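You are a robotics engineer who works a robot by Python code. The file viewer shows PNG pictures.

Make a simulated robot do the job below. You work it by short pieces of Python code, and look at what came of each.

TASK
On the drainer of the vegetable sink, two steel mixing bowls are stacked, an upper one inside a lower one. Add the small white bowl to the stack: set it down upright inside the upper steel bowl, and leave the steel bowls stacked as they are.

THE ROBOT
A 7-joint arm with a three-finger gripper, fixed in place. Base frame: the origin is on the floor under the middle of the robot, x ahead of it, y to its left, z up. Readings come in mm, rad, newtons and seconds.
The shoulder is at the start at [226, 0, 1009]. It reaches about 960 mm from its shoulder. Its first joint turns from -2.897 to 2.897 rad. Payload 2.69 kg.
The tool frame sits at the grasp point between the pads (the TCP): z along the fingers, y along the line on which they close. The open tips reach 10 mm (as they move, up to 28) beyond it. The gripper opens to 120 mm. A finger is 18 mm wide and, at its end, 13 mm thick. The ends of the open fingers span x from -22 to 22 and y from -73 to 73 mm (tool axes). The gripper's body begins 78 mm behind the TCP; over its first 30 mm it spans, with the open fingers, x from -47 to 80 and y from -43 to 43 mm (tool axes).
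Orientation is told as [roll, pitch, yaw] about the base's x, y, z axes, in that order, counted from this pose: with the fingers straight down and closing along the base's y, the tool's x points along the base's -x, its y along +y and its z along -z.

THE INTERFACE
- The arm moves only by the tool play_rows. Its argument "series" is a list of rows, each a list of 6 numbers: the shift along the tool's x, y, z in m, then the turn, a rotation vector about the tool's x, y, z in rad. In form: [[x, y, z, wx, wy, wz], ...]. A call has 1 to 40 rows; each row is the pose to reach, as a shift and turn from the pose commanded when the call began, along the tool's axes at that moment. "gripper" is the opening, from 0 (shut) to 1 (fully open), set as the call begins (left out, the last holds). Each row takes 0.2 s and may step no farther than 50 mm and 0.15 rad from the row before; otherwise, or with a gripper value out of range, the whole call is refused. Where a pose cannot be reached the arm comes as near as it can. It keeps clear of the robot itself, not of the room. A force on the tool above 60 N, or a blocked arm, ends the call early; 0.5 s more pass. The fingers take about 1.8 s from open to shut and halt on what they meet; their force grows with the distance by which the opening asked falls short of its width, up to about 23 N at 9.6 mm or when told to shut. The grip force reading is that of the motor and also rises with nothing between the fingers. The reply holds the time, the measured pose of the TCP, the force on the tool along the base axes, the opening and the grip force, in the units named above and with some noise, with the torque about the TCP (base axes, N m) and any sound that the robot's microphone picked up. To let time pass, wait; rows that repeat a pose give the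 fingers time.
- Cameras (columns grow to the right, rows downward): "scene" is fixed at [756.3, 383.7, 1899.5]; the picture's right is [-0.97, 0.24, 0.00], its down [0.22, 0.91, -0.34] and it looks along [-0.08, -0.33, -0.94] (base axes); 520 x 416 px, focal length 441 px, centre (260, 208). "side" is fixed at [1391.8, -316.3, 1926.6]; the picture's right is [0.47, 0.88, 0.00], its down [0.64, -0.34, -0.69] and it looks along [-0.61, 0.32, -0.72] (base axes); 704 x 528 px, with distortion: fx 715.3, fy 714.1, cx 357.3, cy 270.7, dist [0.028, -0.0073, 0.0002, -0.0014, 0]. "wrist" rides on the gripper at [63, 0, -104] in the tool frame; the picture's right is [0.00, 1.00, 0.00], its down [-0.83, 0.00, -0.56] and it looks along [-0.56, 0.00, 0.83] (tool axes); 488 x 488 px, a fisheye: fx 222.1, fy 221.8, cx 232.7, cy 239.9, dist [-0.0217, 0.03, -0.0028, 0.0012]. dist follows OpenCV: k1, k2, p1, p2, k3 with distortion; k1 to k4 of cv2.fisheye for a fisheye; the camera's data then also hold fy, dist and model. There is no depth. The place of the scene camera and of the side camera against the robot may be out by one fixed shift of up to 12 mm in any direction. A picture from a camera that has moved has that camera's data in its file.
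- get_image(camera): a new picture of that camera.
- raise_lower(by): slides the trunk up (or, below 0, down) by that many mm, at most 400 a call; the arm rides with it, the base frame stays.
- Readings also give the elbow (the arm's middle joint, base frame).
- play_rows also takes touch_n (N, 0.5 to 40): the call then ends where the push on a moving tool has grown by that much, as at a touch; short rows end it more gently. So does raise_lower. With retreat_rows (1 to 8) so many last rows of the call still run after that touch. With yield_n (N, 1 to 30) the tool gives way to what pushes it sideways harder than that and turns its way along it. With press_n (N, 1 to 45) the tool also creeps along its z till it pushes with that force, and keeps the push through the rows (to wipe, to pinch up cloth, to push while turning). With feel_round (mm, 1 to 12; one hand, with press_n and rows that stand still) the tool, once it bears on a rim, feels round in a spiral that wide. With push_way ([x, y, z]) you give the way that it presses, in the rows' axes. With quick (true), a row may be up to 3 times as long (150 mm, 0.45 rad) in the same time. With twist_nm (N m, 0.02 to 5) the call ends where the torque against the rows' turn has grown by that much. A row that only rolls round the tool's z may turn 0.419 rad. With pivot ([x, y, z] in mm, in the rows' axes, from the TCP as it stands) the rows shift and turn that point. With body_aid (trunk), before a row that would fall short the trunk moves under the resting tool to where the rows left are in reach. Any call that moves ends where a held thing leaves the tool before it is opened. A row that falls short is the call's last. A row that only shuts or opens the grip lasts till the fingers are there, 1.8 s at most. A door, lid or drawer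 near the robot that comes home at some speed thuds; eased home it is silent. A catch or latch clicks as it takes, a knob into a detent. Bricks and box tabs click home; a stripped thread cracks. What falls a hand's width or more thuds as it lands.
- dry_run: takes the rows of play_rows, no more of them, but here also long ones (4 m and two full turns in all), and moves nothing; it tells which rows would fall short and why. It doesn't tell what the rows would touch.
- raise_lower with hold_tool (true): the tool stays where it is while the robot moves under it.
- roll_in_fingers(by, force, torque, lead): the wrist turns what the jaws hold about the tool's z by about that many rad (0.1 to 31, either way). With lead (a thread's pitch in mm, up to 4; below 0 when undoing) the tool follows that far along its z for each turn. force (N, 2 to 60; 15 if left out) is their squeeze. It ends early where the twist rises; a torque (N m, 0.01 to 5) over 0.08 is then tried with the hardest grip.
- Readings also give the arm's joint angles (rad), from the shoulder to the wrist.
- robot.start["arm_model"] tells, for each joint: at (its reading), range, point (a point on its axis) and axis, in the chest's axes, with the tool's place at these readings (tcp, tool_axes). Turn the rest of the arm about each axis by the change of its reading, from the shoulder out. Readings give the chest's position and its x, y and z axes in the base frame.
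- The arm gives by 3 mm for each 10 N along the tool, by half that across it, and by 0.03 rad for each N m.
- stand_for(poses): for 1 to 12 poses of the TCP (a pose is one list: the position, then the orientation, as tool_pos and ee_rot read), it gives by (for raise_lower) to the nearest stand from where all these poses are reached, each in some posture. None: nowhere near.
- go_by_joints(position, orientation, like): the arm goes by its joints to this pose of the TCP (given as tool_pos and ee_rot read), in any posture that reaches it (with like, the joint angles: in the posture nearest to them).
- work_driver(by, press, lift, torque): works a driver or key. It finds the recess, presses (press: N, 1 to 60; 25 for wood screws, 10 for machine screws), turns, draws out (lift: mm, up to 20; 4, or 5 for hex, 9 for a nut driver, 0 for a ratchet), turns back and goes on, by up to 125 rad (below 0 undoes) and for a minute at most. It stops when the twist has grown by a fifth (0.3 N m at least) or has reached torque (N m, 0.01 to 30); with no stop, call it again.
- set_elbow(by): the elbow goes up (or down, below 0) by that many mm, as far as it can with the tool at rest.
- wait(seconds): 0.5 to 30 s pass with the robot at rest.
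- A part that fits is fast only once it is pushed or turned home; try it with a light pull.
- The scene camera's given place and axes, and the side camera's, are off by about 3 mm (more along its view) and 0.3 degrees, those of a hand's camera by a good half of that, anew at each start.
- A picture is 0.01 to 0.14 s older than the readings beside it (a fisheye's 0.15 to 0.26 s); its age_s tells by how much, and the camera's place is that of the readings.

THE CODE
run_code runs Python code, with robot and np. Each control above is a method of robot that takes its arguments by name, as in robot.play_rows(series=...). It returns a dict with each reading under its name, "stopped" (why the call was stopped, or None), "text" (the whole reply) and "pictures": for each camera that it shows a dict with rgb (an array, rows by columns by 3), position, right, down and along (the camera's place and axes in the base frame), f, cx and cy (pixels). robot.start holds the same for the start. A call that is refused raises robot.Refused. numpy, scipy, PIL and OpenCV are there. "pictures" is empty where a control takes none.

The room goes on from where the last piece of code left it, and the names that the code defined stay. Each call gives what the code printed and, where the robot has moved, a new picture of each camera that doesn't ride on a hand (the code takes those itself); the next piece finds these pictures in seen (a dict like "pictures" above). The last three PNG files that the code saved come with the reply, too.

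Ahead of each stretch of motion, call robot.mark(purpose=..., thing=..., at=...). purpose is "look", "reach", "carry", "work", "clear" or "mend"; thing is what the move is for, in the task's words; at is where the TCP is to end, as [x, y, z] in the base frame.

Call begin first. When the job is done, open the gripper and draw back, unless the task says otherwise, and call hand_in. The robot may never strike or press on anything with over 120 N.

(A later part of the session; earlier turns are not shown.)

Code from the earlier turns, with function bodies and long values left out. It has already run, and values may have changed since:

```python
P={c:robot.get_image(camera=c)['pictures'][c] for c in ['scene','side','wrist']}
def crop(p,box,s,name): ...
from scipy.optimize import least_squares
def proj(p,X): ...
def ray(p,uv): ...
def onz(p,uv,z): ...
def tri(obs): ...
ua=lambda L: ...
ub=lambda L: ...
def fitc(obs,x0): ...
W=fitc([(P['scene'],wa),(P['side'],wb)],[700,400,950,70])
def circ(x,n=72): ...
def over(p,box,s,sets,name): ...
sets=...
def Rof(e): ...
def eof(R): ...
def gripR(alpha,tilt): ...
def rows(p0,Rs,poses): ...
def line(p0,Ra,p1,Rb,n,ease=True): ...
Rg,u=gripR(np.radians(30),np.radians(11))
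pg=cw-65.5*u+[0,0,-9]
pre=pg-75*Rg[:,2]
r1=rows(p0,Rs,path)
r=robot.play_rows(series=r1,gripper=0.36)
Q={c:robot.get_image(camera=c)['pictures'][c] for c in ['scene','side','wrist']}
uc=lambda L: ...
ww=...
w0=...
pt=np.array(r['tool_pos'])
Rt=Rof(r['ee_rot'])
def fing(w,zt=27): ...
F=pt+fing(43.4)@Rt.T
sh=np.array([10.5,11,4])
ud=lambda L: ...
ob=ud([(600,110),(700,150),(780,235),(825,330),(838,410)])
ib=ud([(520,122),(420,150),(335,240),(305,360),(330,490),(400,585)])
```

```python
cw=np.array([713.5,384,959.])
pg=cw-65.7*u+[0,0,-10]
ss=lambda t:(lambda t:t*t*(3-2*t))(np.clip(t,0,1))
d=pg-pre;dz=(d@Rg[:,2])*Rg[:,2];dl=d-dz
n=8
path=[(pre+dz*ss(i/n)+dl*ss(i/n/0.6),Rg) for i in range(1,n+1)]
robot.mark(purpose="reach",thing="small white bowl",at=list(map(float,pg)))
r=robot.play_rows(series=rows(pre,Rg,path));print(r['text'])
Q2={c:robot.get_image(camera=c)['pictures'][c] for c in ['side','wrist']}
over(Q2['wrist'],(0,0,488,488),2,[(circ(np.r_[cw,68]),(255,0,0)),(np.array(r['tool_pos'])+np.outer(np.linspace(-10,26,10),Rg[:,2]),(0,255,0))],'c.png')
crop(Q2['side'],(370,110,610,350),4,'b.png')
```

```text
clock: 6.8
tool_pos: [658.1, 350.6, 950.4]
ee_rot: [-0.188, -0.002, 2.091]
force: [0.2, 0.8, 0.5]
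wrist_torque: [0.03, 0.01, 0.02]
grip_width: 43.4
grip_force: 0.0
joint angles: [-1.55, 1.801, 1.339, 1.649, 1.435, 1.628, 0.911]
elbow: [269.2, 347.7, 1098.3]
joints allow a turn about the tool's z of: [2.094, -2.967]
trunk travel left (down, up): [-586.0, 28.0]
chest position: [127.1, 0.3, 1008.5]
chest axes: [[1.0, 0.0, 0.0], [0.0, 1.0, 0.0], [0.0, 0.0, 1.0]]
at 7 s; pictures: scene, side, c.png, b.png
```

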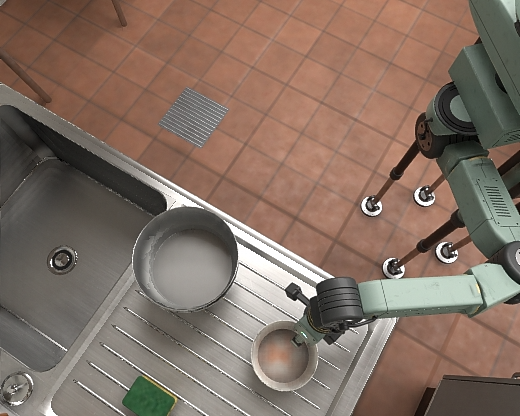

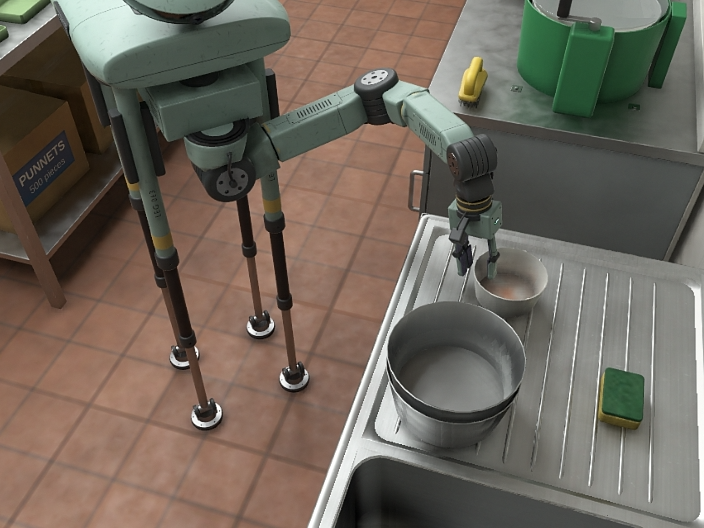

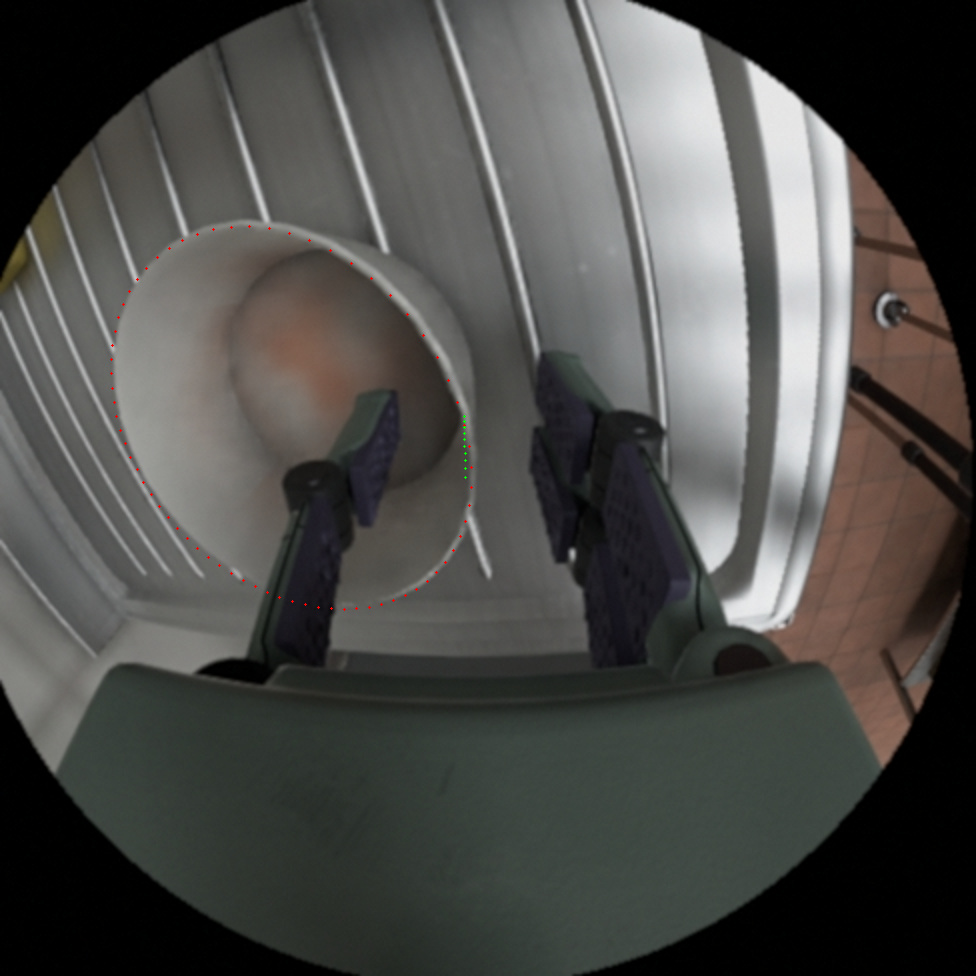

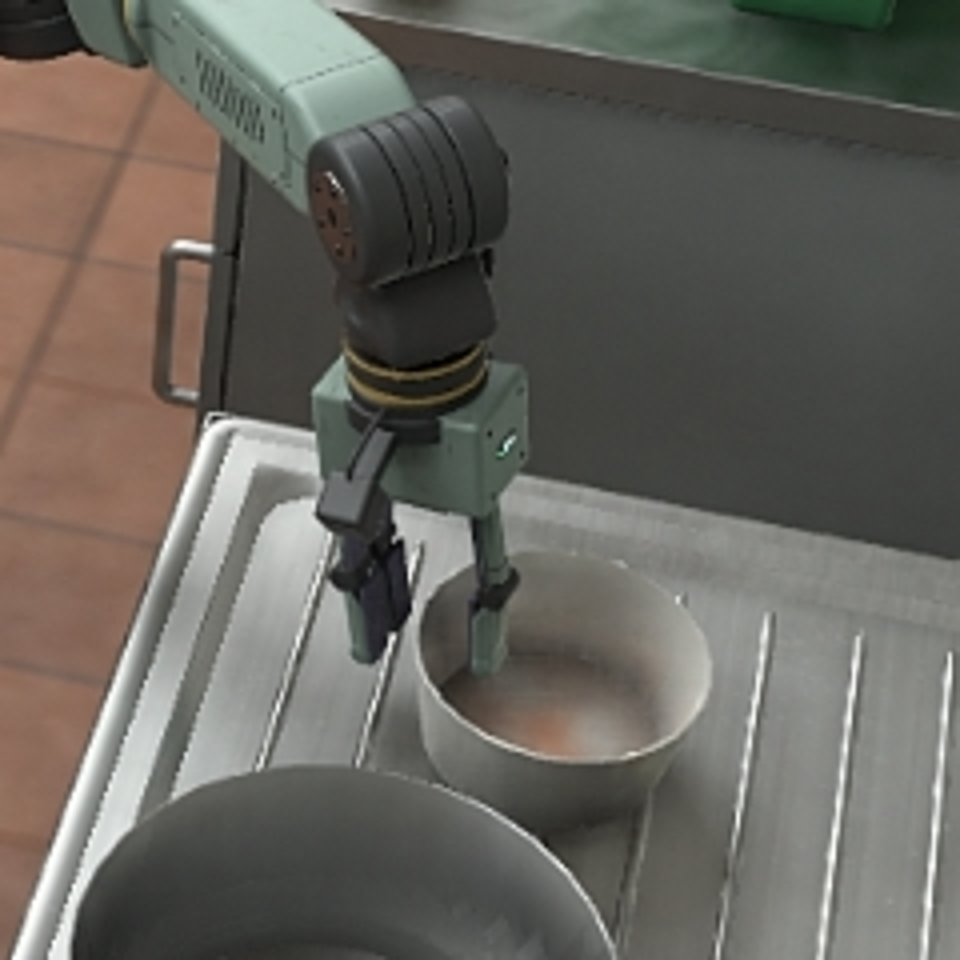

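```python
r=robot.play_rows(series=[[0,0,0,0,0,0]],gripper=0);print(r['text'])
Q3={c:robot.get_image(camera=c)['pictures'][c] for c in ['side','wrist']}
over(Q3['wrist'],(0,0,488,488),2,[(circ(np.r_[cw,68]),(255,0,0))],'c.png')
crop(Q3['side'],(370,110,610,350),4,'b.png')
pgm=np.array(r['tool_pos']);Rgm=Rof(r['ee_rot'])
```

```text
clock: 8.0
tool_pos: [659.0, 349.6, 950.6]
ee_rot: [-0.19, -0.002, 2.091]
force: [-0.1, 0.0, 0.1]
mean force: [-0.02, -0.05, 0.0]
wrist_torque: [0.02, 0.03, -0.05]
grip_width: 4.8
grip_force: 21.3
joint angles: [-1.55, 1.803, 1.339, 1.649, 1.435, 1.628, 0.913]
elbow: [268.1, 348.2, 1098.6]
joints allow a turn about the tool's z of: [2.094, -2.967]
trunk travel left (down, up): [-586.0, 28.0]
chest position: [127.1, 0.3, 1008.5]
chest axes: [[1.0, 0.0, 0.0], [0.0, 1.0, 0.0], [0.0, 0.0, 1.0]]
at 8 s; pictures: scene, side, c.png, b.png
```

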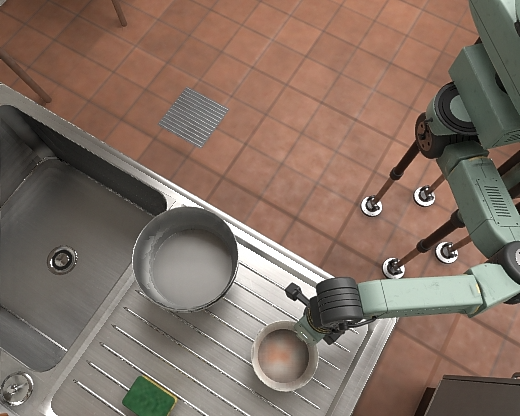

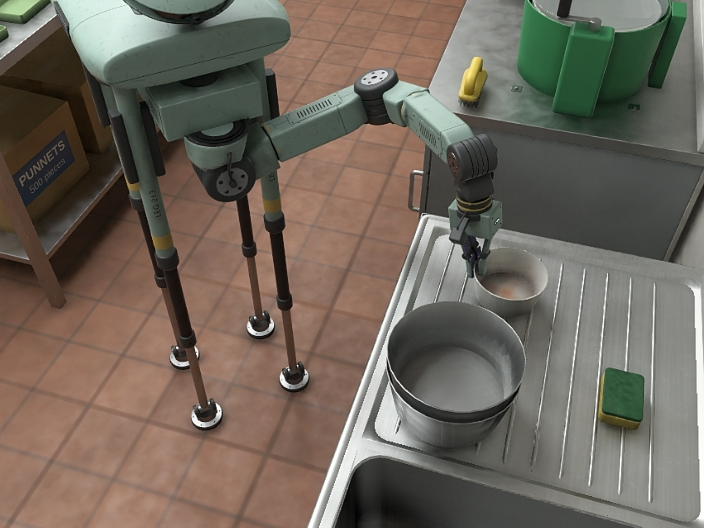

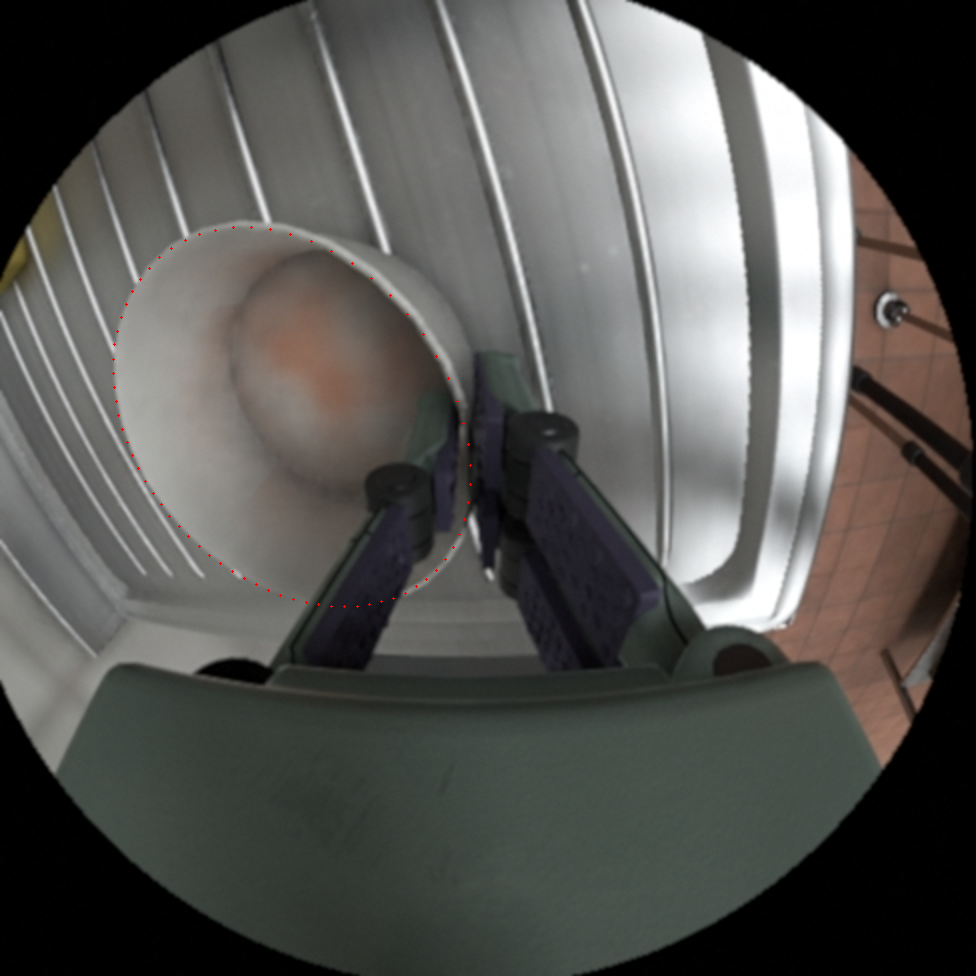

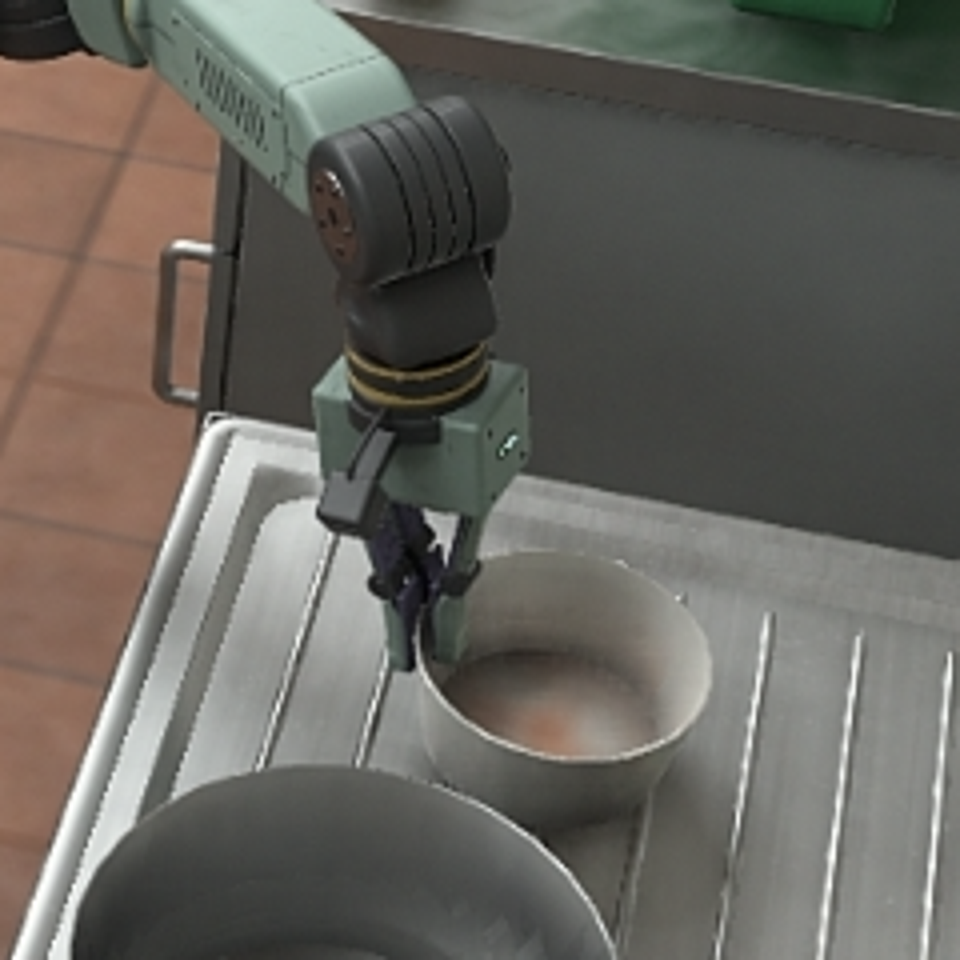

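```python
cs=np.array([854,142,1024.2])+sh
ab=np.r_[(cs+14*u-65.7*u)[:2],1110]
n=18;path=[]
for i in range(1,n+1):
    t=i/n
    p=np.r_[pg[:2]+(ab-pg)[:2]*ss((t-0.2)/0.8),pg[2]+(ab-pg)[2]*ss(t/0.55)]
    path.append((p,Rg))
    c=p+65.7*u
    print(i,round(np.linalg.norm((c-cs)[:2])-108-69),round(p[2]-50-cs[2]),end=' | ')
rr=rows(pg,Rg,path)
dr=robot.dry_run(series=rr);print(dr['text'])
if 'every row' in dr['text']:
    robot.mark(purpose="carry",thing="small white bowl",at=[float(ab[0]),float(ab[1]),983.])
    r=robot.play_rows(series=rr);print(r['text'])
    Q4={c:robot.get_image(camera=c)['pictures'][c] for c in ['scene','side','wrist']}
    pt=np.array(r['tool_pos']);Rt=Rof(r['ee_rot'])
    held=(circ(np.r_[cw,68])-pgm)@Rgm@Rt.T+pt
    s2=[(held,(255,0,0)),(circ(np.r_[cs,108]),(0,255,0)),(circ(np.r_[cs[:2],934,88]),(255,255,0))]
    over(Q4['wrist'],(0,0,488,488),2,s2,'c.png')
    over(Q4['side'],(350,210,590,460),4,[(X-sh,c) for X,c in s2],'b.png')
```

```text
1 99 -125 | 2 99 -112 | 3 99 -94 | 4 98 -72 | 5 92 -47 | 6 78 -23 | 7 60 -2 | 8 37 16 | 9 11 28 | 10 -16 32 | 11 -45 32 | 12 -73 32 | 13 -100 32 | 14 -124 32 | 15 -144 32 | 16 -158 32 | 17 -163 32 | 18 -163 32 | every row is in reach
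clock: 12.0
tool_pos: [820.9, 126.2, 1110.4]
ee_rot: [-0.195, 0.002, 2.093]
force: [0.7, 0.8, -1.2]
wrist_torque: [0.01, 0.08, 0.0]
grip_width: 4.8
grip_force: 21.3
joint angles: [-0.799, 2.066, 1.353, 1.066, 1.37, 1.857, 0.705]
elbow: [467.5, 199.0, 1187.4]
joints allow a turn about the tool's z of: [2.269, -3.665]
trunk travel left (down, up): [-586.0, 28.0]
chest position: [127.2, 0.3, 1008.4]
chest axes: [[1.0, -0.0001, -0.0001], [0.0001, 1.0, 0.0], [0.0001, 0.0, 1.0]]
at 12 s; pictures: scene, side, c.png, b.png
```

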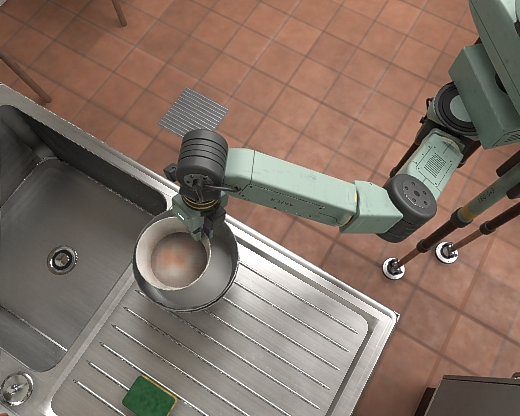

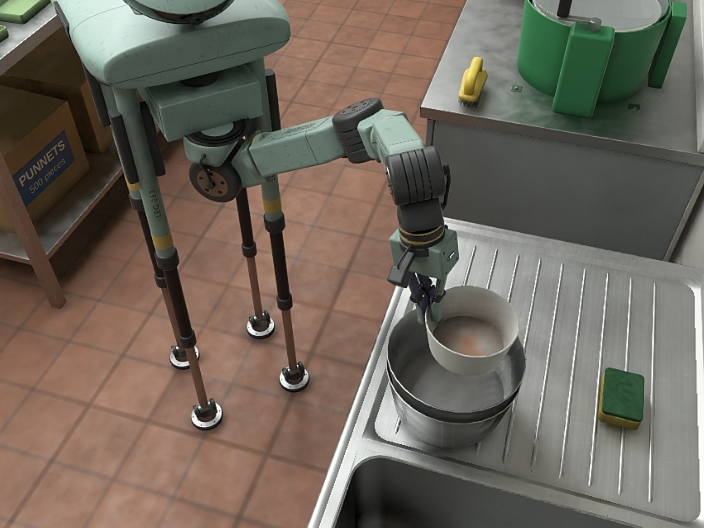

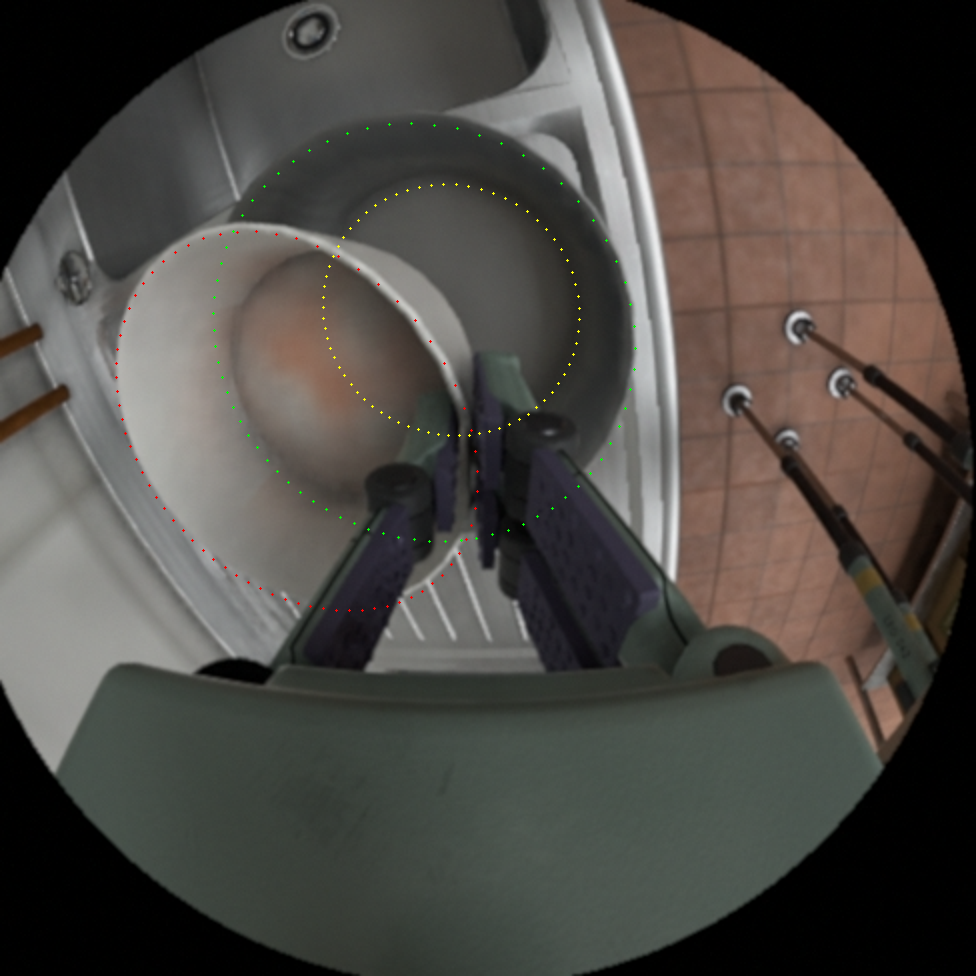

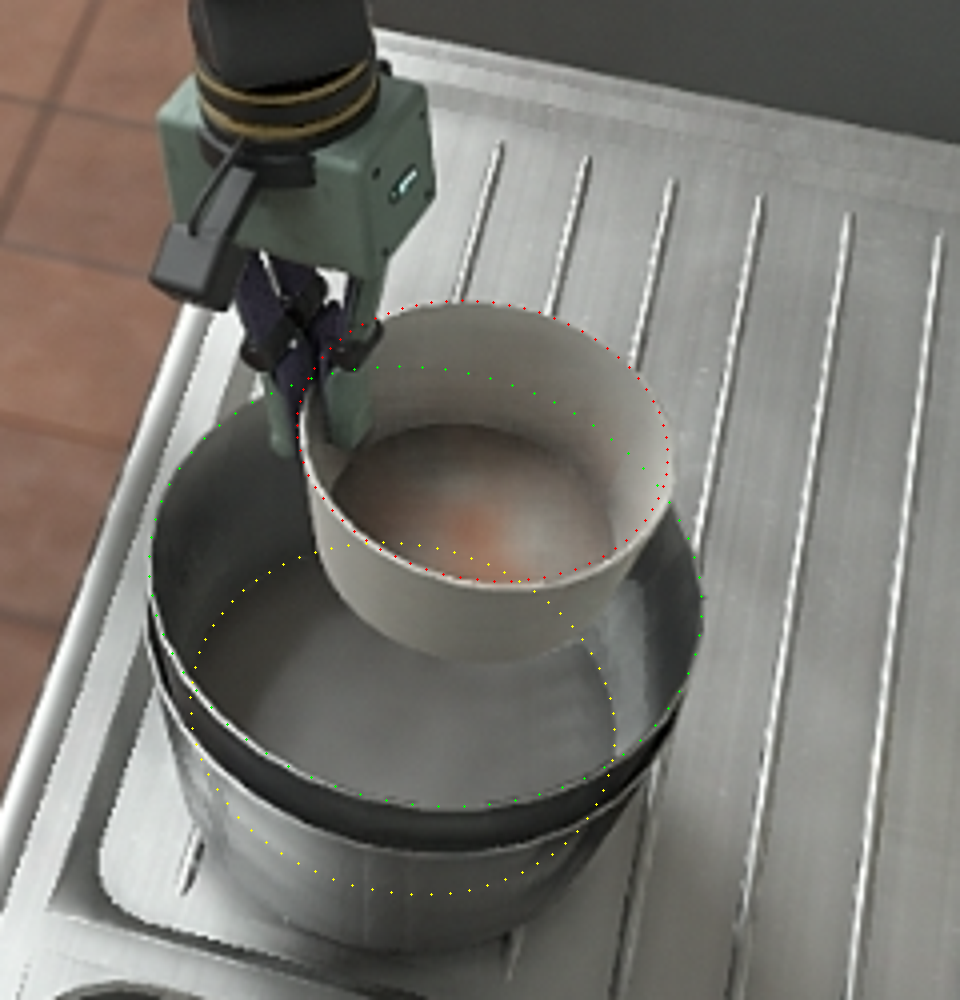

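```python
low=ab+2.5*Rg[:,0];low[2]=995
robot.mark(purpose="carry",thing="small white bowl",at=[float(low[0]),float(low[1]),983.])
r=robot.play_rows(series=rows(ab,Rg,line(ab,Rg,low,Rg,9)));print(r['text'])
if r['stopped'] is None and np.linalg.norm(np.array(r['force'])-[0,0,-1.2])<2.5:
    r=robot.play_rows(series=rows(low,Rg,[(low-[0,0,2*i],Rg) for i in range(1,13)]),touch_n=2.0);print(r['text'])
Q5={c:robot.get_image(camera=c)['pictures'][c] for c in ['scene','side','wrist']}
pt=np.array(r['tool_pos']);Rt=Rof(r['ee_rot'])
held=(circ(np.r_[cw,68])-pgm)@Rgm@Rt.T+pt
s2=[(held,(255,0,0)),(circ(np.r_[cs,108]),(0,255,0)),(circ(np.r_[cs[:2],934,88]),(255,255,0))]
over(Q5['wrist'],(0,0,488,488),2,s2,'c.png')
over(Q5['side'],(350,210,590,460),4,[(X-sh,c) for X,c in s2],'b.png')
```

```text
clock: 14.2
tool_pos: [821.4, 122.7, 996.9]
ee_rot: [-0.195, 0.002, 2.093]
force: [-0.2, -0.1, -0.4]
wrist_torque: [0.0, 0.02, -0.02]
grip_width: 4.8
grip_force: 21.5
joint angles: [-0.901, 1.918, 1.408, 1.347, 1.426, 1.693, 0.567]
elbow: [462.5, 242.0, 1137.2]
joints allow a turn about the tool's z of: [2.443, -3.491]
trunk travel left (down, up): [-586.0, 28.0]
chest position: [127.2, 0.3, 1008.4]
chest axes: [[1.0, 0.0, -0.0001], [0.0, 1.0, 0.0], [0.0001, 0.0, 1.0]]
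clock: 16.1
tool_pos: [821.7, 124.1, 987.6]
ee_rot: [-0.197, 0.001, 2.093]
force: [0.4, -1.6, 2.3]
wrist_torque: [0.05, 0.02, -0.01]
grip_width: 4.8
grip_force: 20.9
joint angles: [-0.908, 1.908, 1.415, 1.365, 1.435, 1.681, 0.56]
elbow: [461.6, 245.3, 1132.7]
joints allow a turn about the tool's z of: [2.443, -3.491]
trunk travel left (down, up): [-585.0, 28.0]
chest position: [127.0, 0.3, 1008.4]
chest axes: [[1.0, 0.0, 0.0001], [0.0, 1.0, 0.0], [-0.0001, 0.0, 1.0]]
stopped in row 7: the force on the tool changed by as much as was asked; the commanded pose now lies on the row's line, as far along as the tool got
at 16 s; pictures: scene, side, c.png, b.png
```

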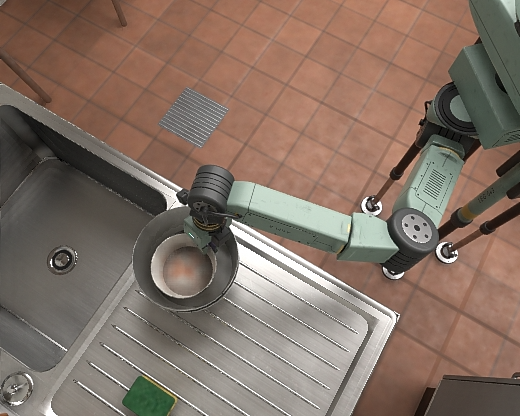

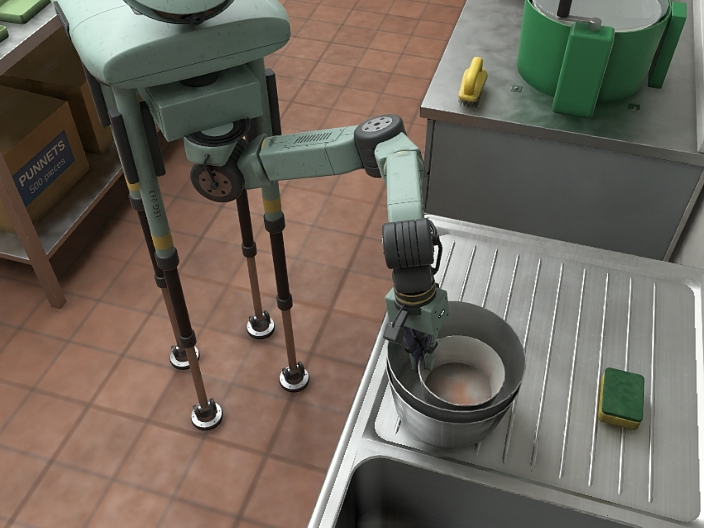

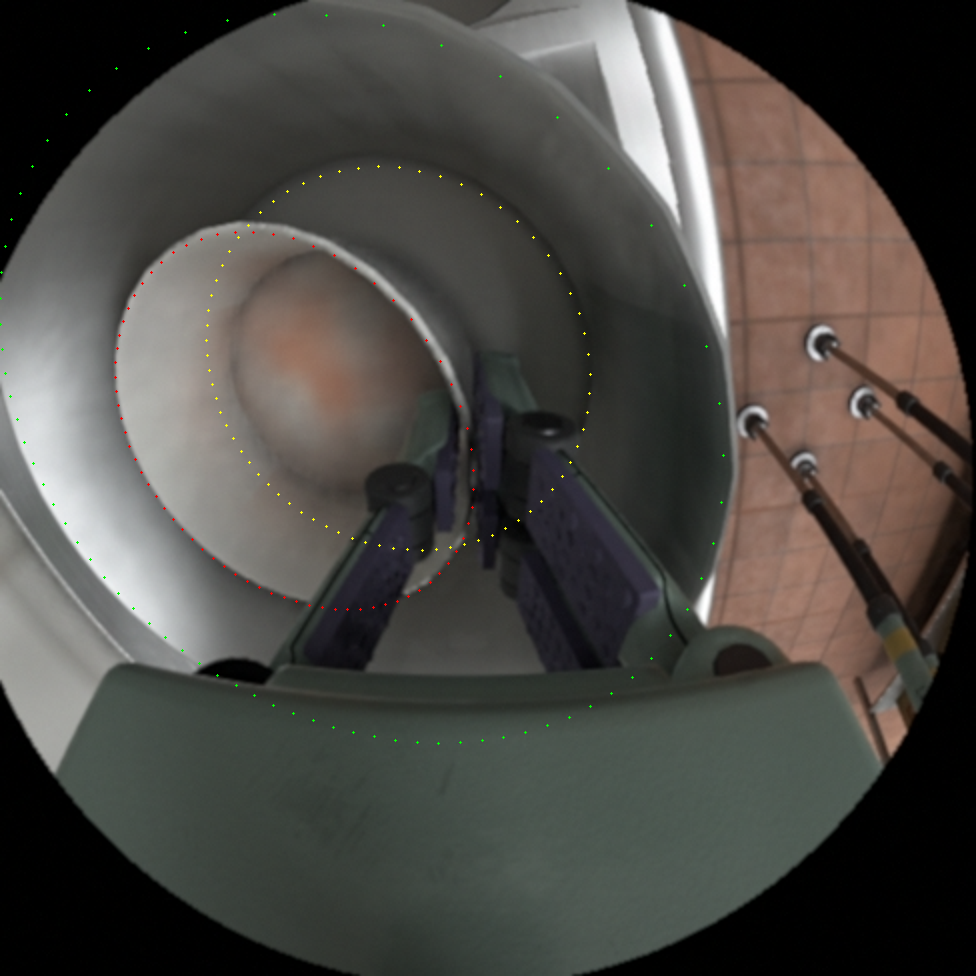

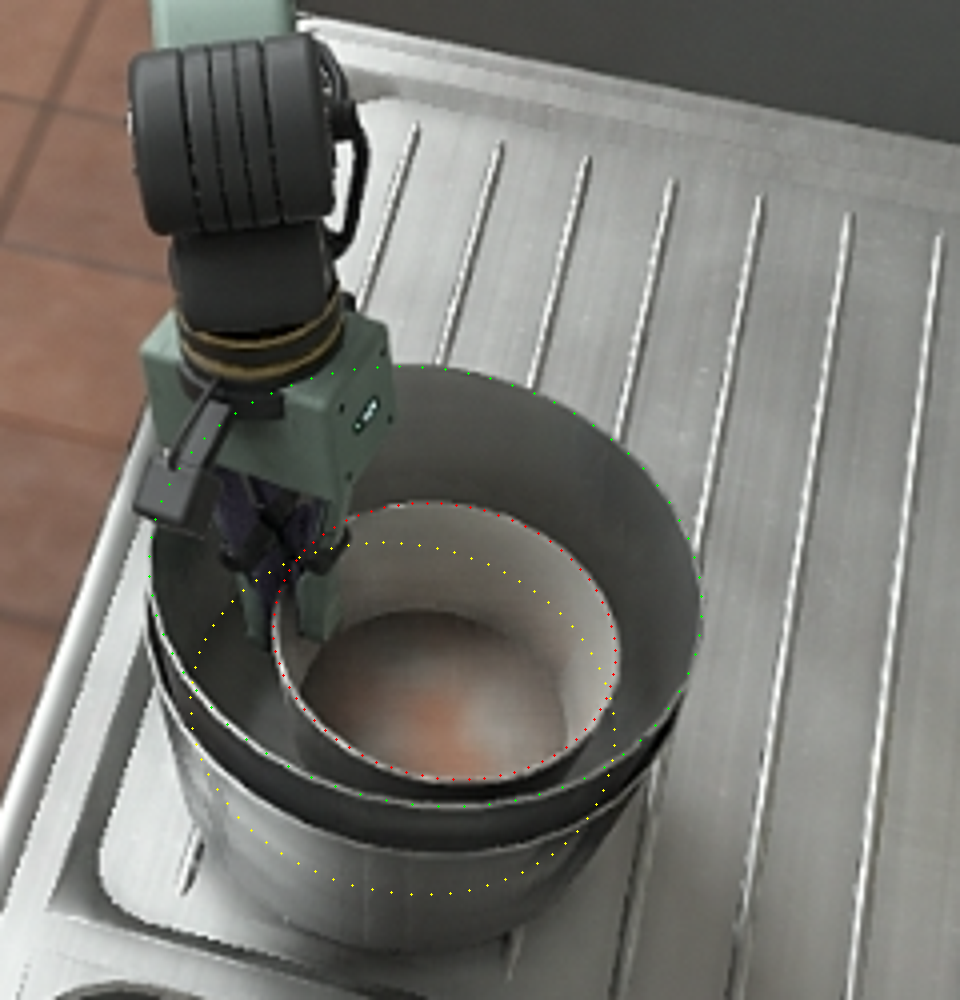

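```python
p1=np.array([low[0],low[1],987.])
end=p1-165*Rg[:,2]-60*u
robot.mark(purpose="clear",thing="small white bowl",at=list(map(float,end)))
r=robot.play_rows(series=[[0,0,0,0,0,0]],gripper=0.18);print(r['text'])
Q6=robot.get_image(camera='wrist')['pictures']['wrist'];crop(Q6,(0,0,488,488),2,'a.png')
if r['stopped'] is None and r['grip_width']>17 and np.linalg.norm(r['force'])<2.5:
    n=12
    path=[(p1-165*Rg[:,2]*ss(i/n)-60*u*ss((i/n-0.55)/0.45),Rg) for i in range(1,n+1)]
    r=robot.play_rows(series=rows(p1,Rg,path[:6]));print(r['text'])
    if r['stopped'] is None:
        pm=path[5][0]
        r=robot.play_rows(series=rows(pm,Rg,line(pm,Rg,end,Rg,7)),gripper=1.0);print(r['text'])
Q7={c:robot.get_image(camera=c)['pictures'][c] for c in ['scene','side','wrist']}
over(Q7['side'],(350,210,590,460),4,[(X-sh,c) for X,c in s2[:2]],'b.png')
over(Q7['scene'],(110,185,350,415),4,[(X-sh,c) for X,c in s2[:2]],'c.png')
```

```text
clock: 16.9
tool_pos: [821.1, 123.9, 987.1]
ee_rot: [-0.197, 0.001, 2.093]
force: [0.1, -0.4, -0.3]
mean force: [-0.07, -0.14, 0.52]
wrist_torque: [-0.02, -0.03, -0.01]
grip_width: 22.2
grip_force: 0.0
joint angles: [-0.909, 1.908, 1.417, 1.368, 1.435, 1.679, 0.559]
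elbow: [461.6, 245.3, 1132.7]
joints allow a turn about the tool's z of: [2.443, -3.491]
trunk travel left (down, up): [-585.0, 28.0]
chest position: [127.1, 0.3, 1008.4]
chest axes: [[1.0, 0.0, 0.0], [0.0, 1.0, 0.0], [0.0, 0.0, 1.0]]
clock: 18.5
tool_pos: [808.9, 116.3, 1066.3]
ee_rot: [-0.197, 0.002, 2.093]
force: [-0.5, 0.4, -0.5]
wrist_torque: [-0.02, 0.03, 0.0]
grip_width: 22.2
grip_force: 0.0
joint angles: [-0.881, 2.016, 1.347, 1.267, 1.361, 1.789, 0.595]
elbow: [455.0, 223.0, 1167.4]
joints allow a turn about the tool's z of: [2.269, -3.491]
trunk travel left (down, up): [-585.0, 28.0]
chest position: [127.2, 0.3, 1008.4]
chest axes: [[1.0, 0.0, -0.0001], [0.0, 1.0, 0.0], [0.0001, 0.0, 1.0]]
clock: 20.3
tool_pos: [741.7, 76.5, 1149.4]
ee_rot: [-0.194, -0.001, 2.091]
force: [-0.4, -0.4, 0.3]
wrist_torque: [0.02, 0.01, 0.04]
grip_width: 120.2
grip_force: 0.1
joint angles: [-0.941, 2.147, 1.206, 1.347, 1.223, 1.913, 0.489]
elbow: [428.2, 219.2, 1215.7]
joints allow a turn about the tool's z of: [2.443, -3.491]
trunk travel left (down, up): [-585.0, 28.0]
chest position: [127.1, 0.4, 1008.4]
chest axes: [[1.0, 0.0, 0.0], [0.0, 1.0, -0.0001], [0.0, 0.0001, 1.0]]
at 20 s; pictures: scene, side, a.png, b.png, c.png
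```

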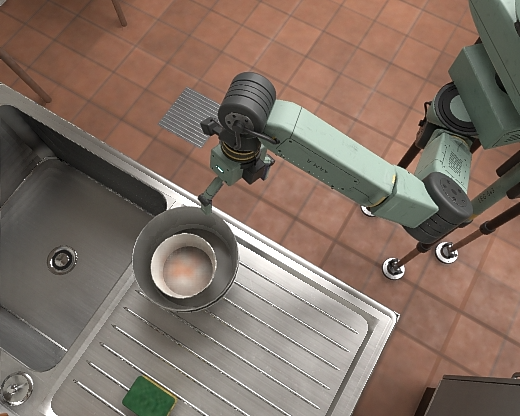

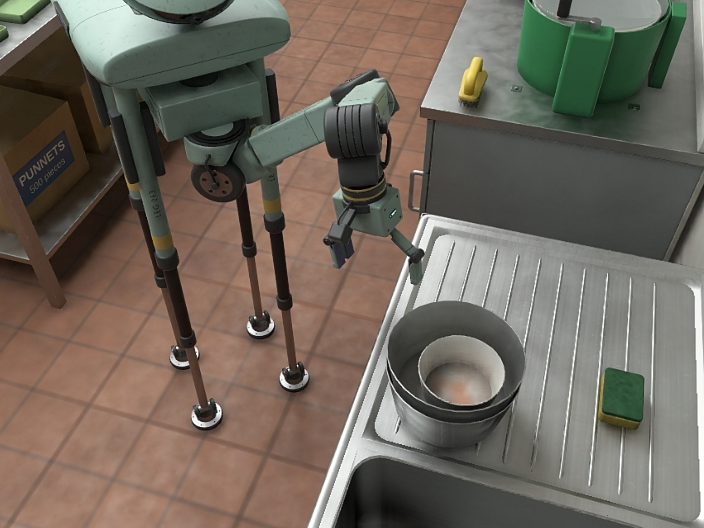

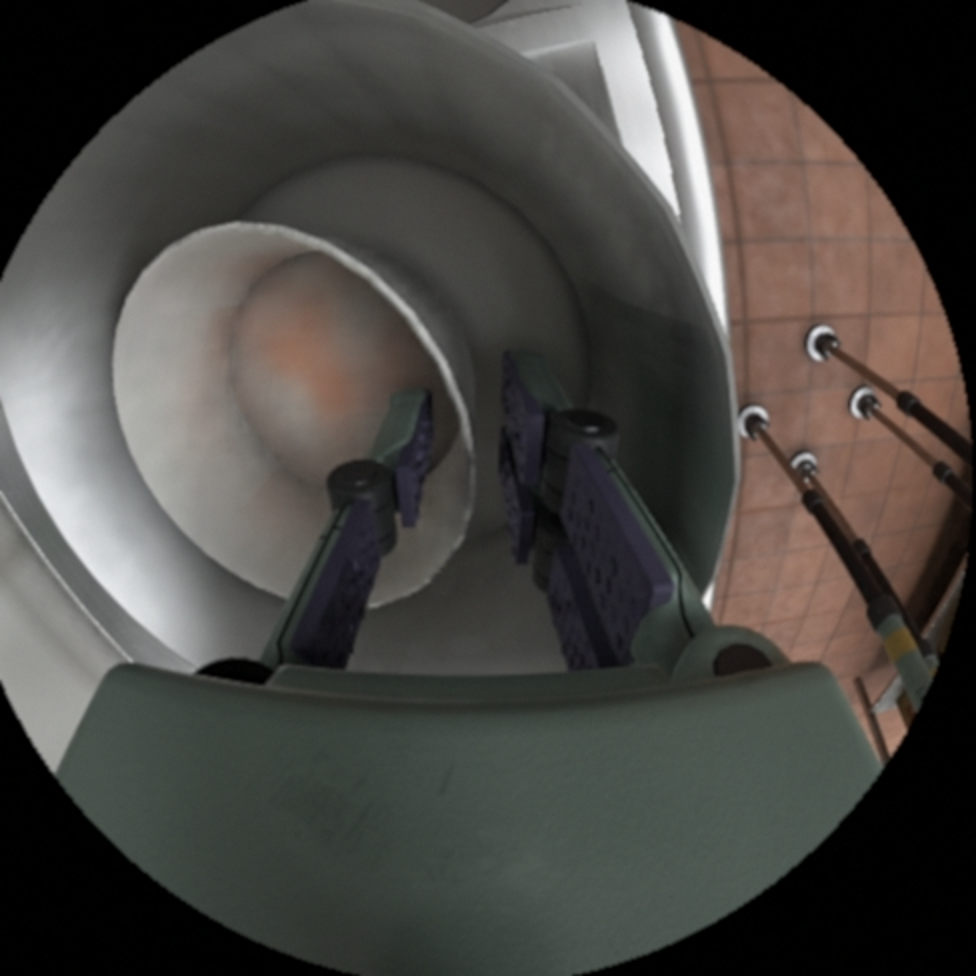

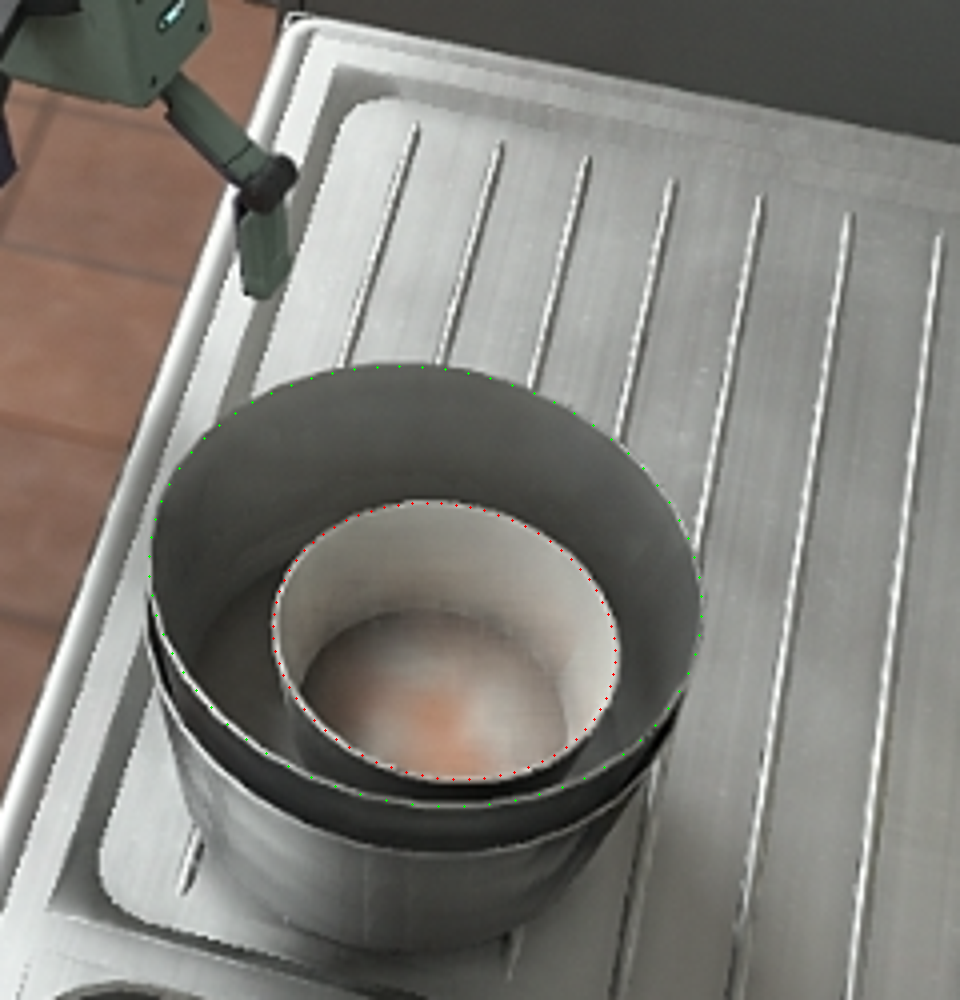

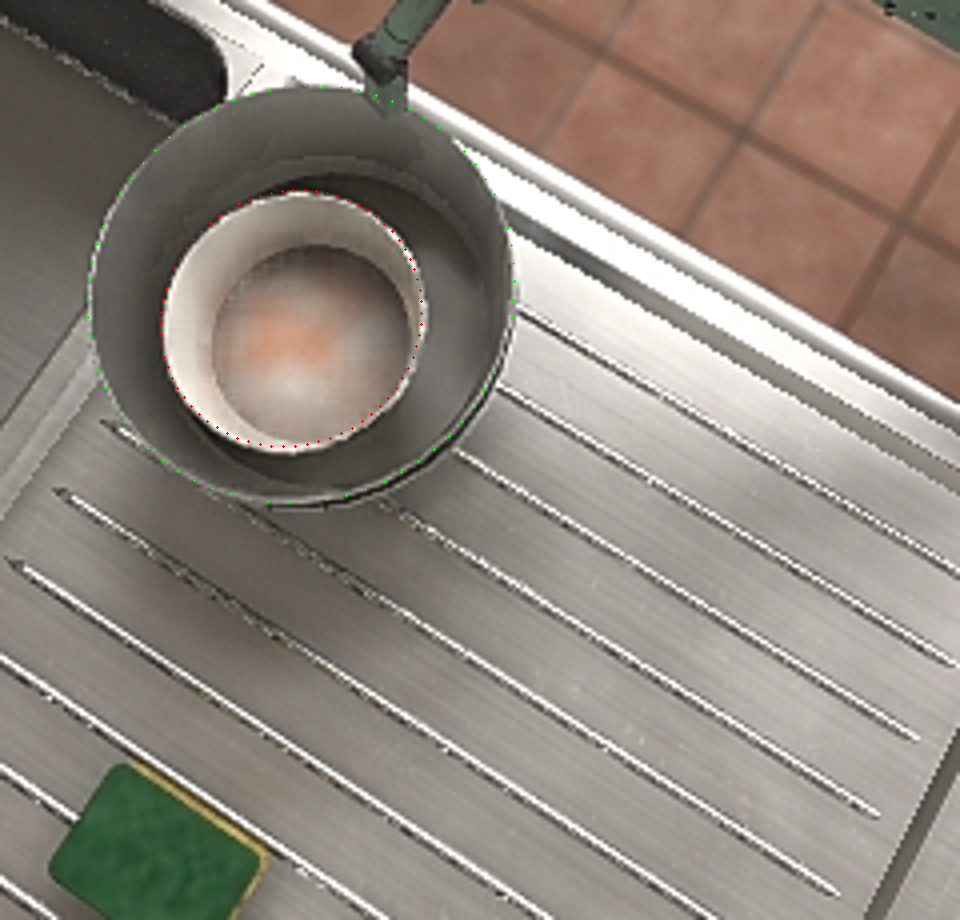

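Request:
hand_in()

```text
Handed in.
```

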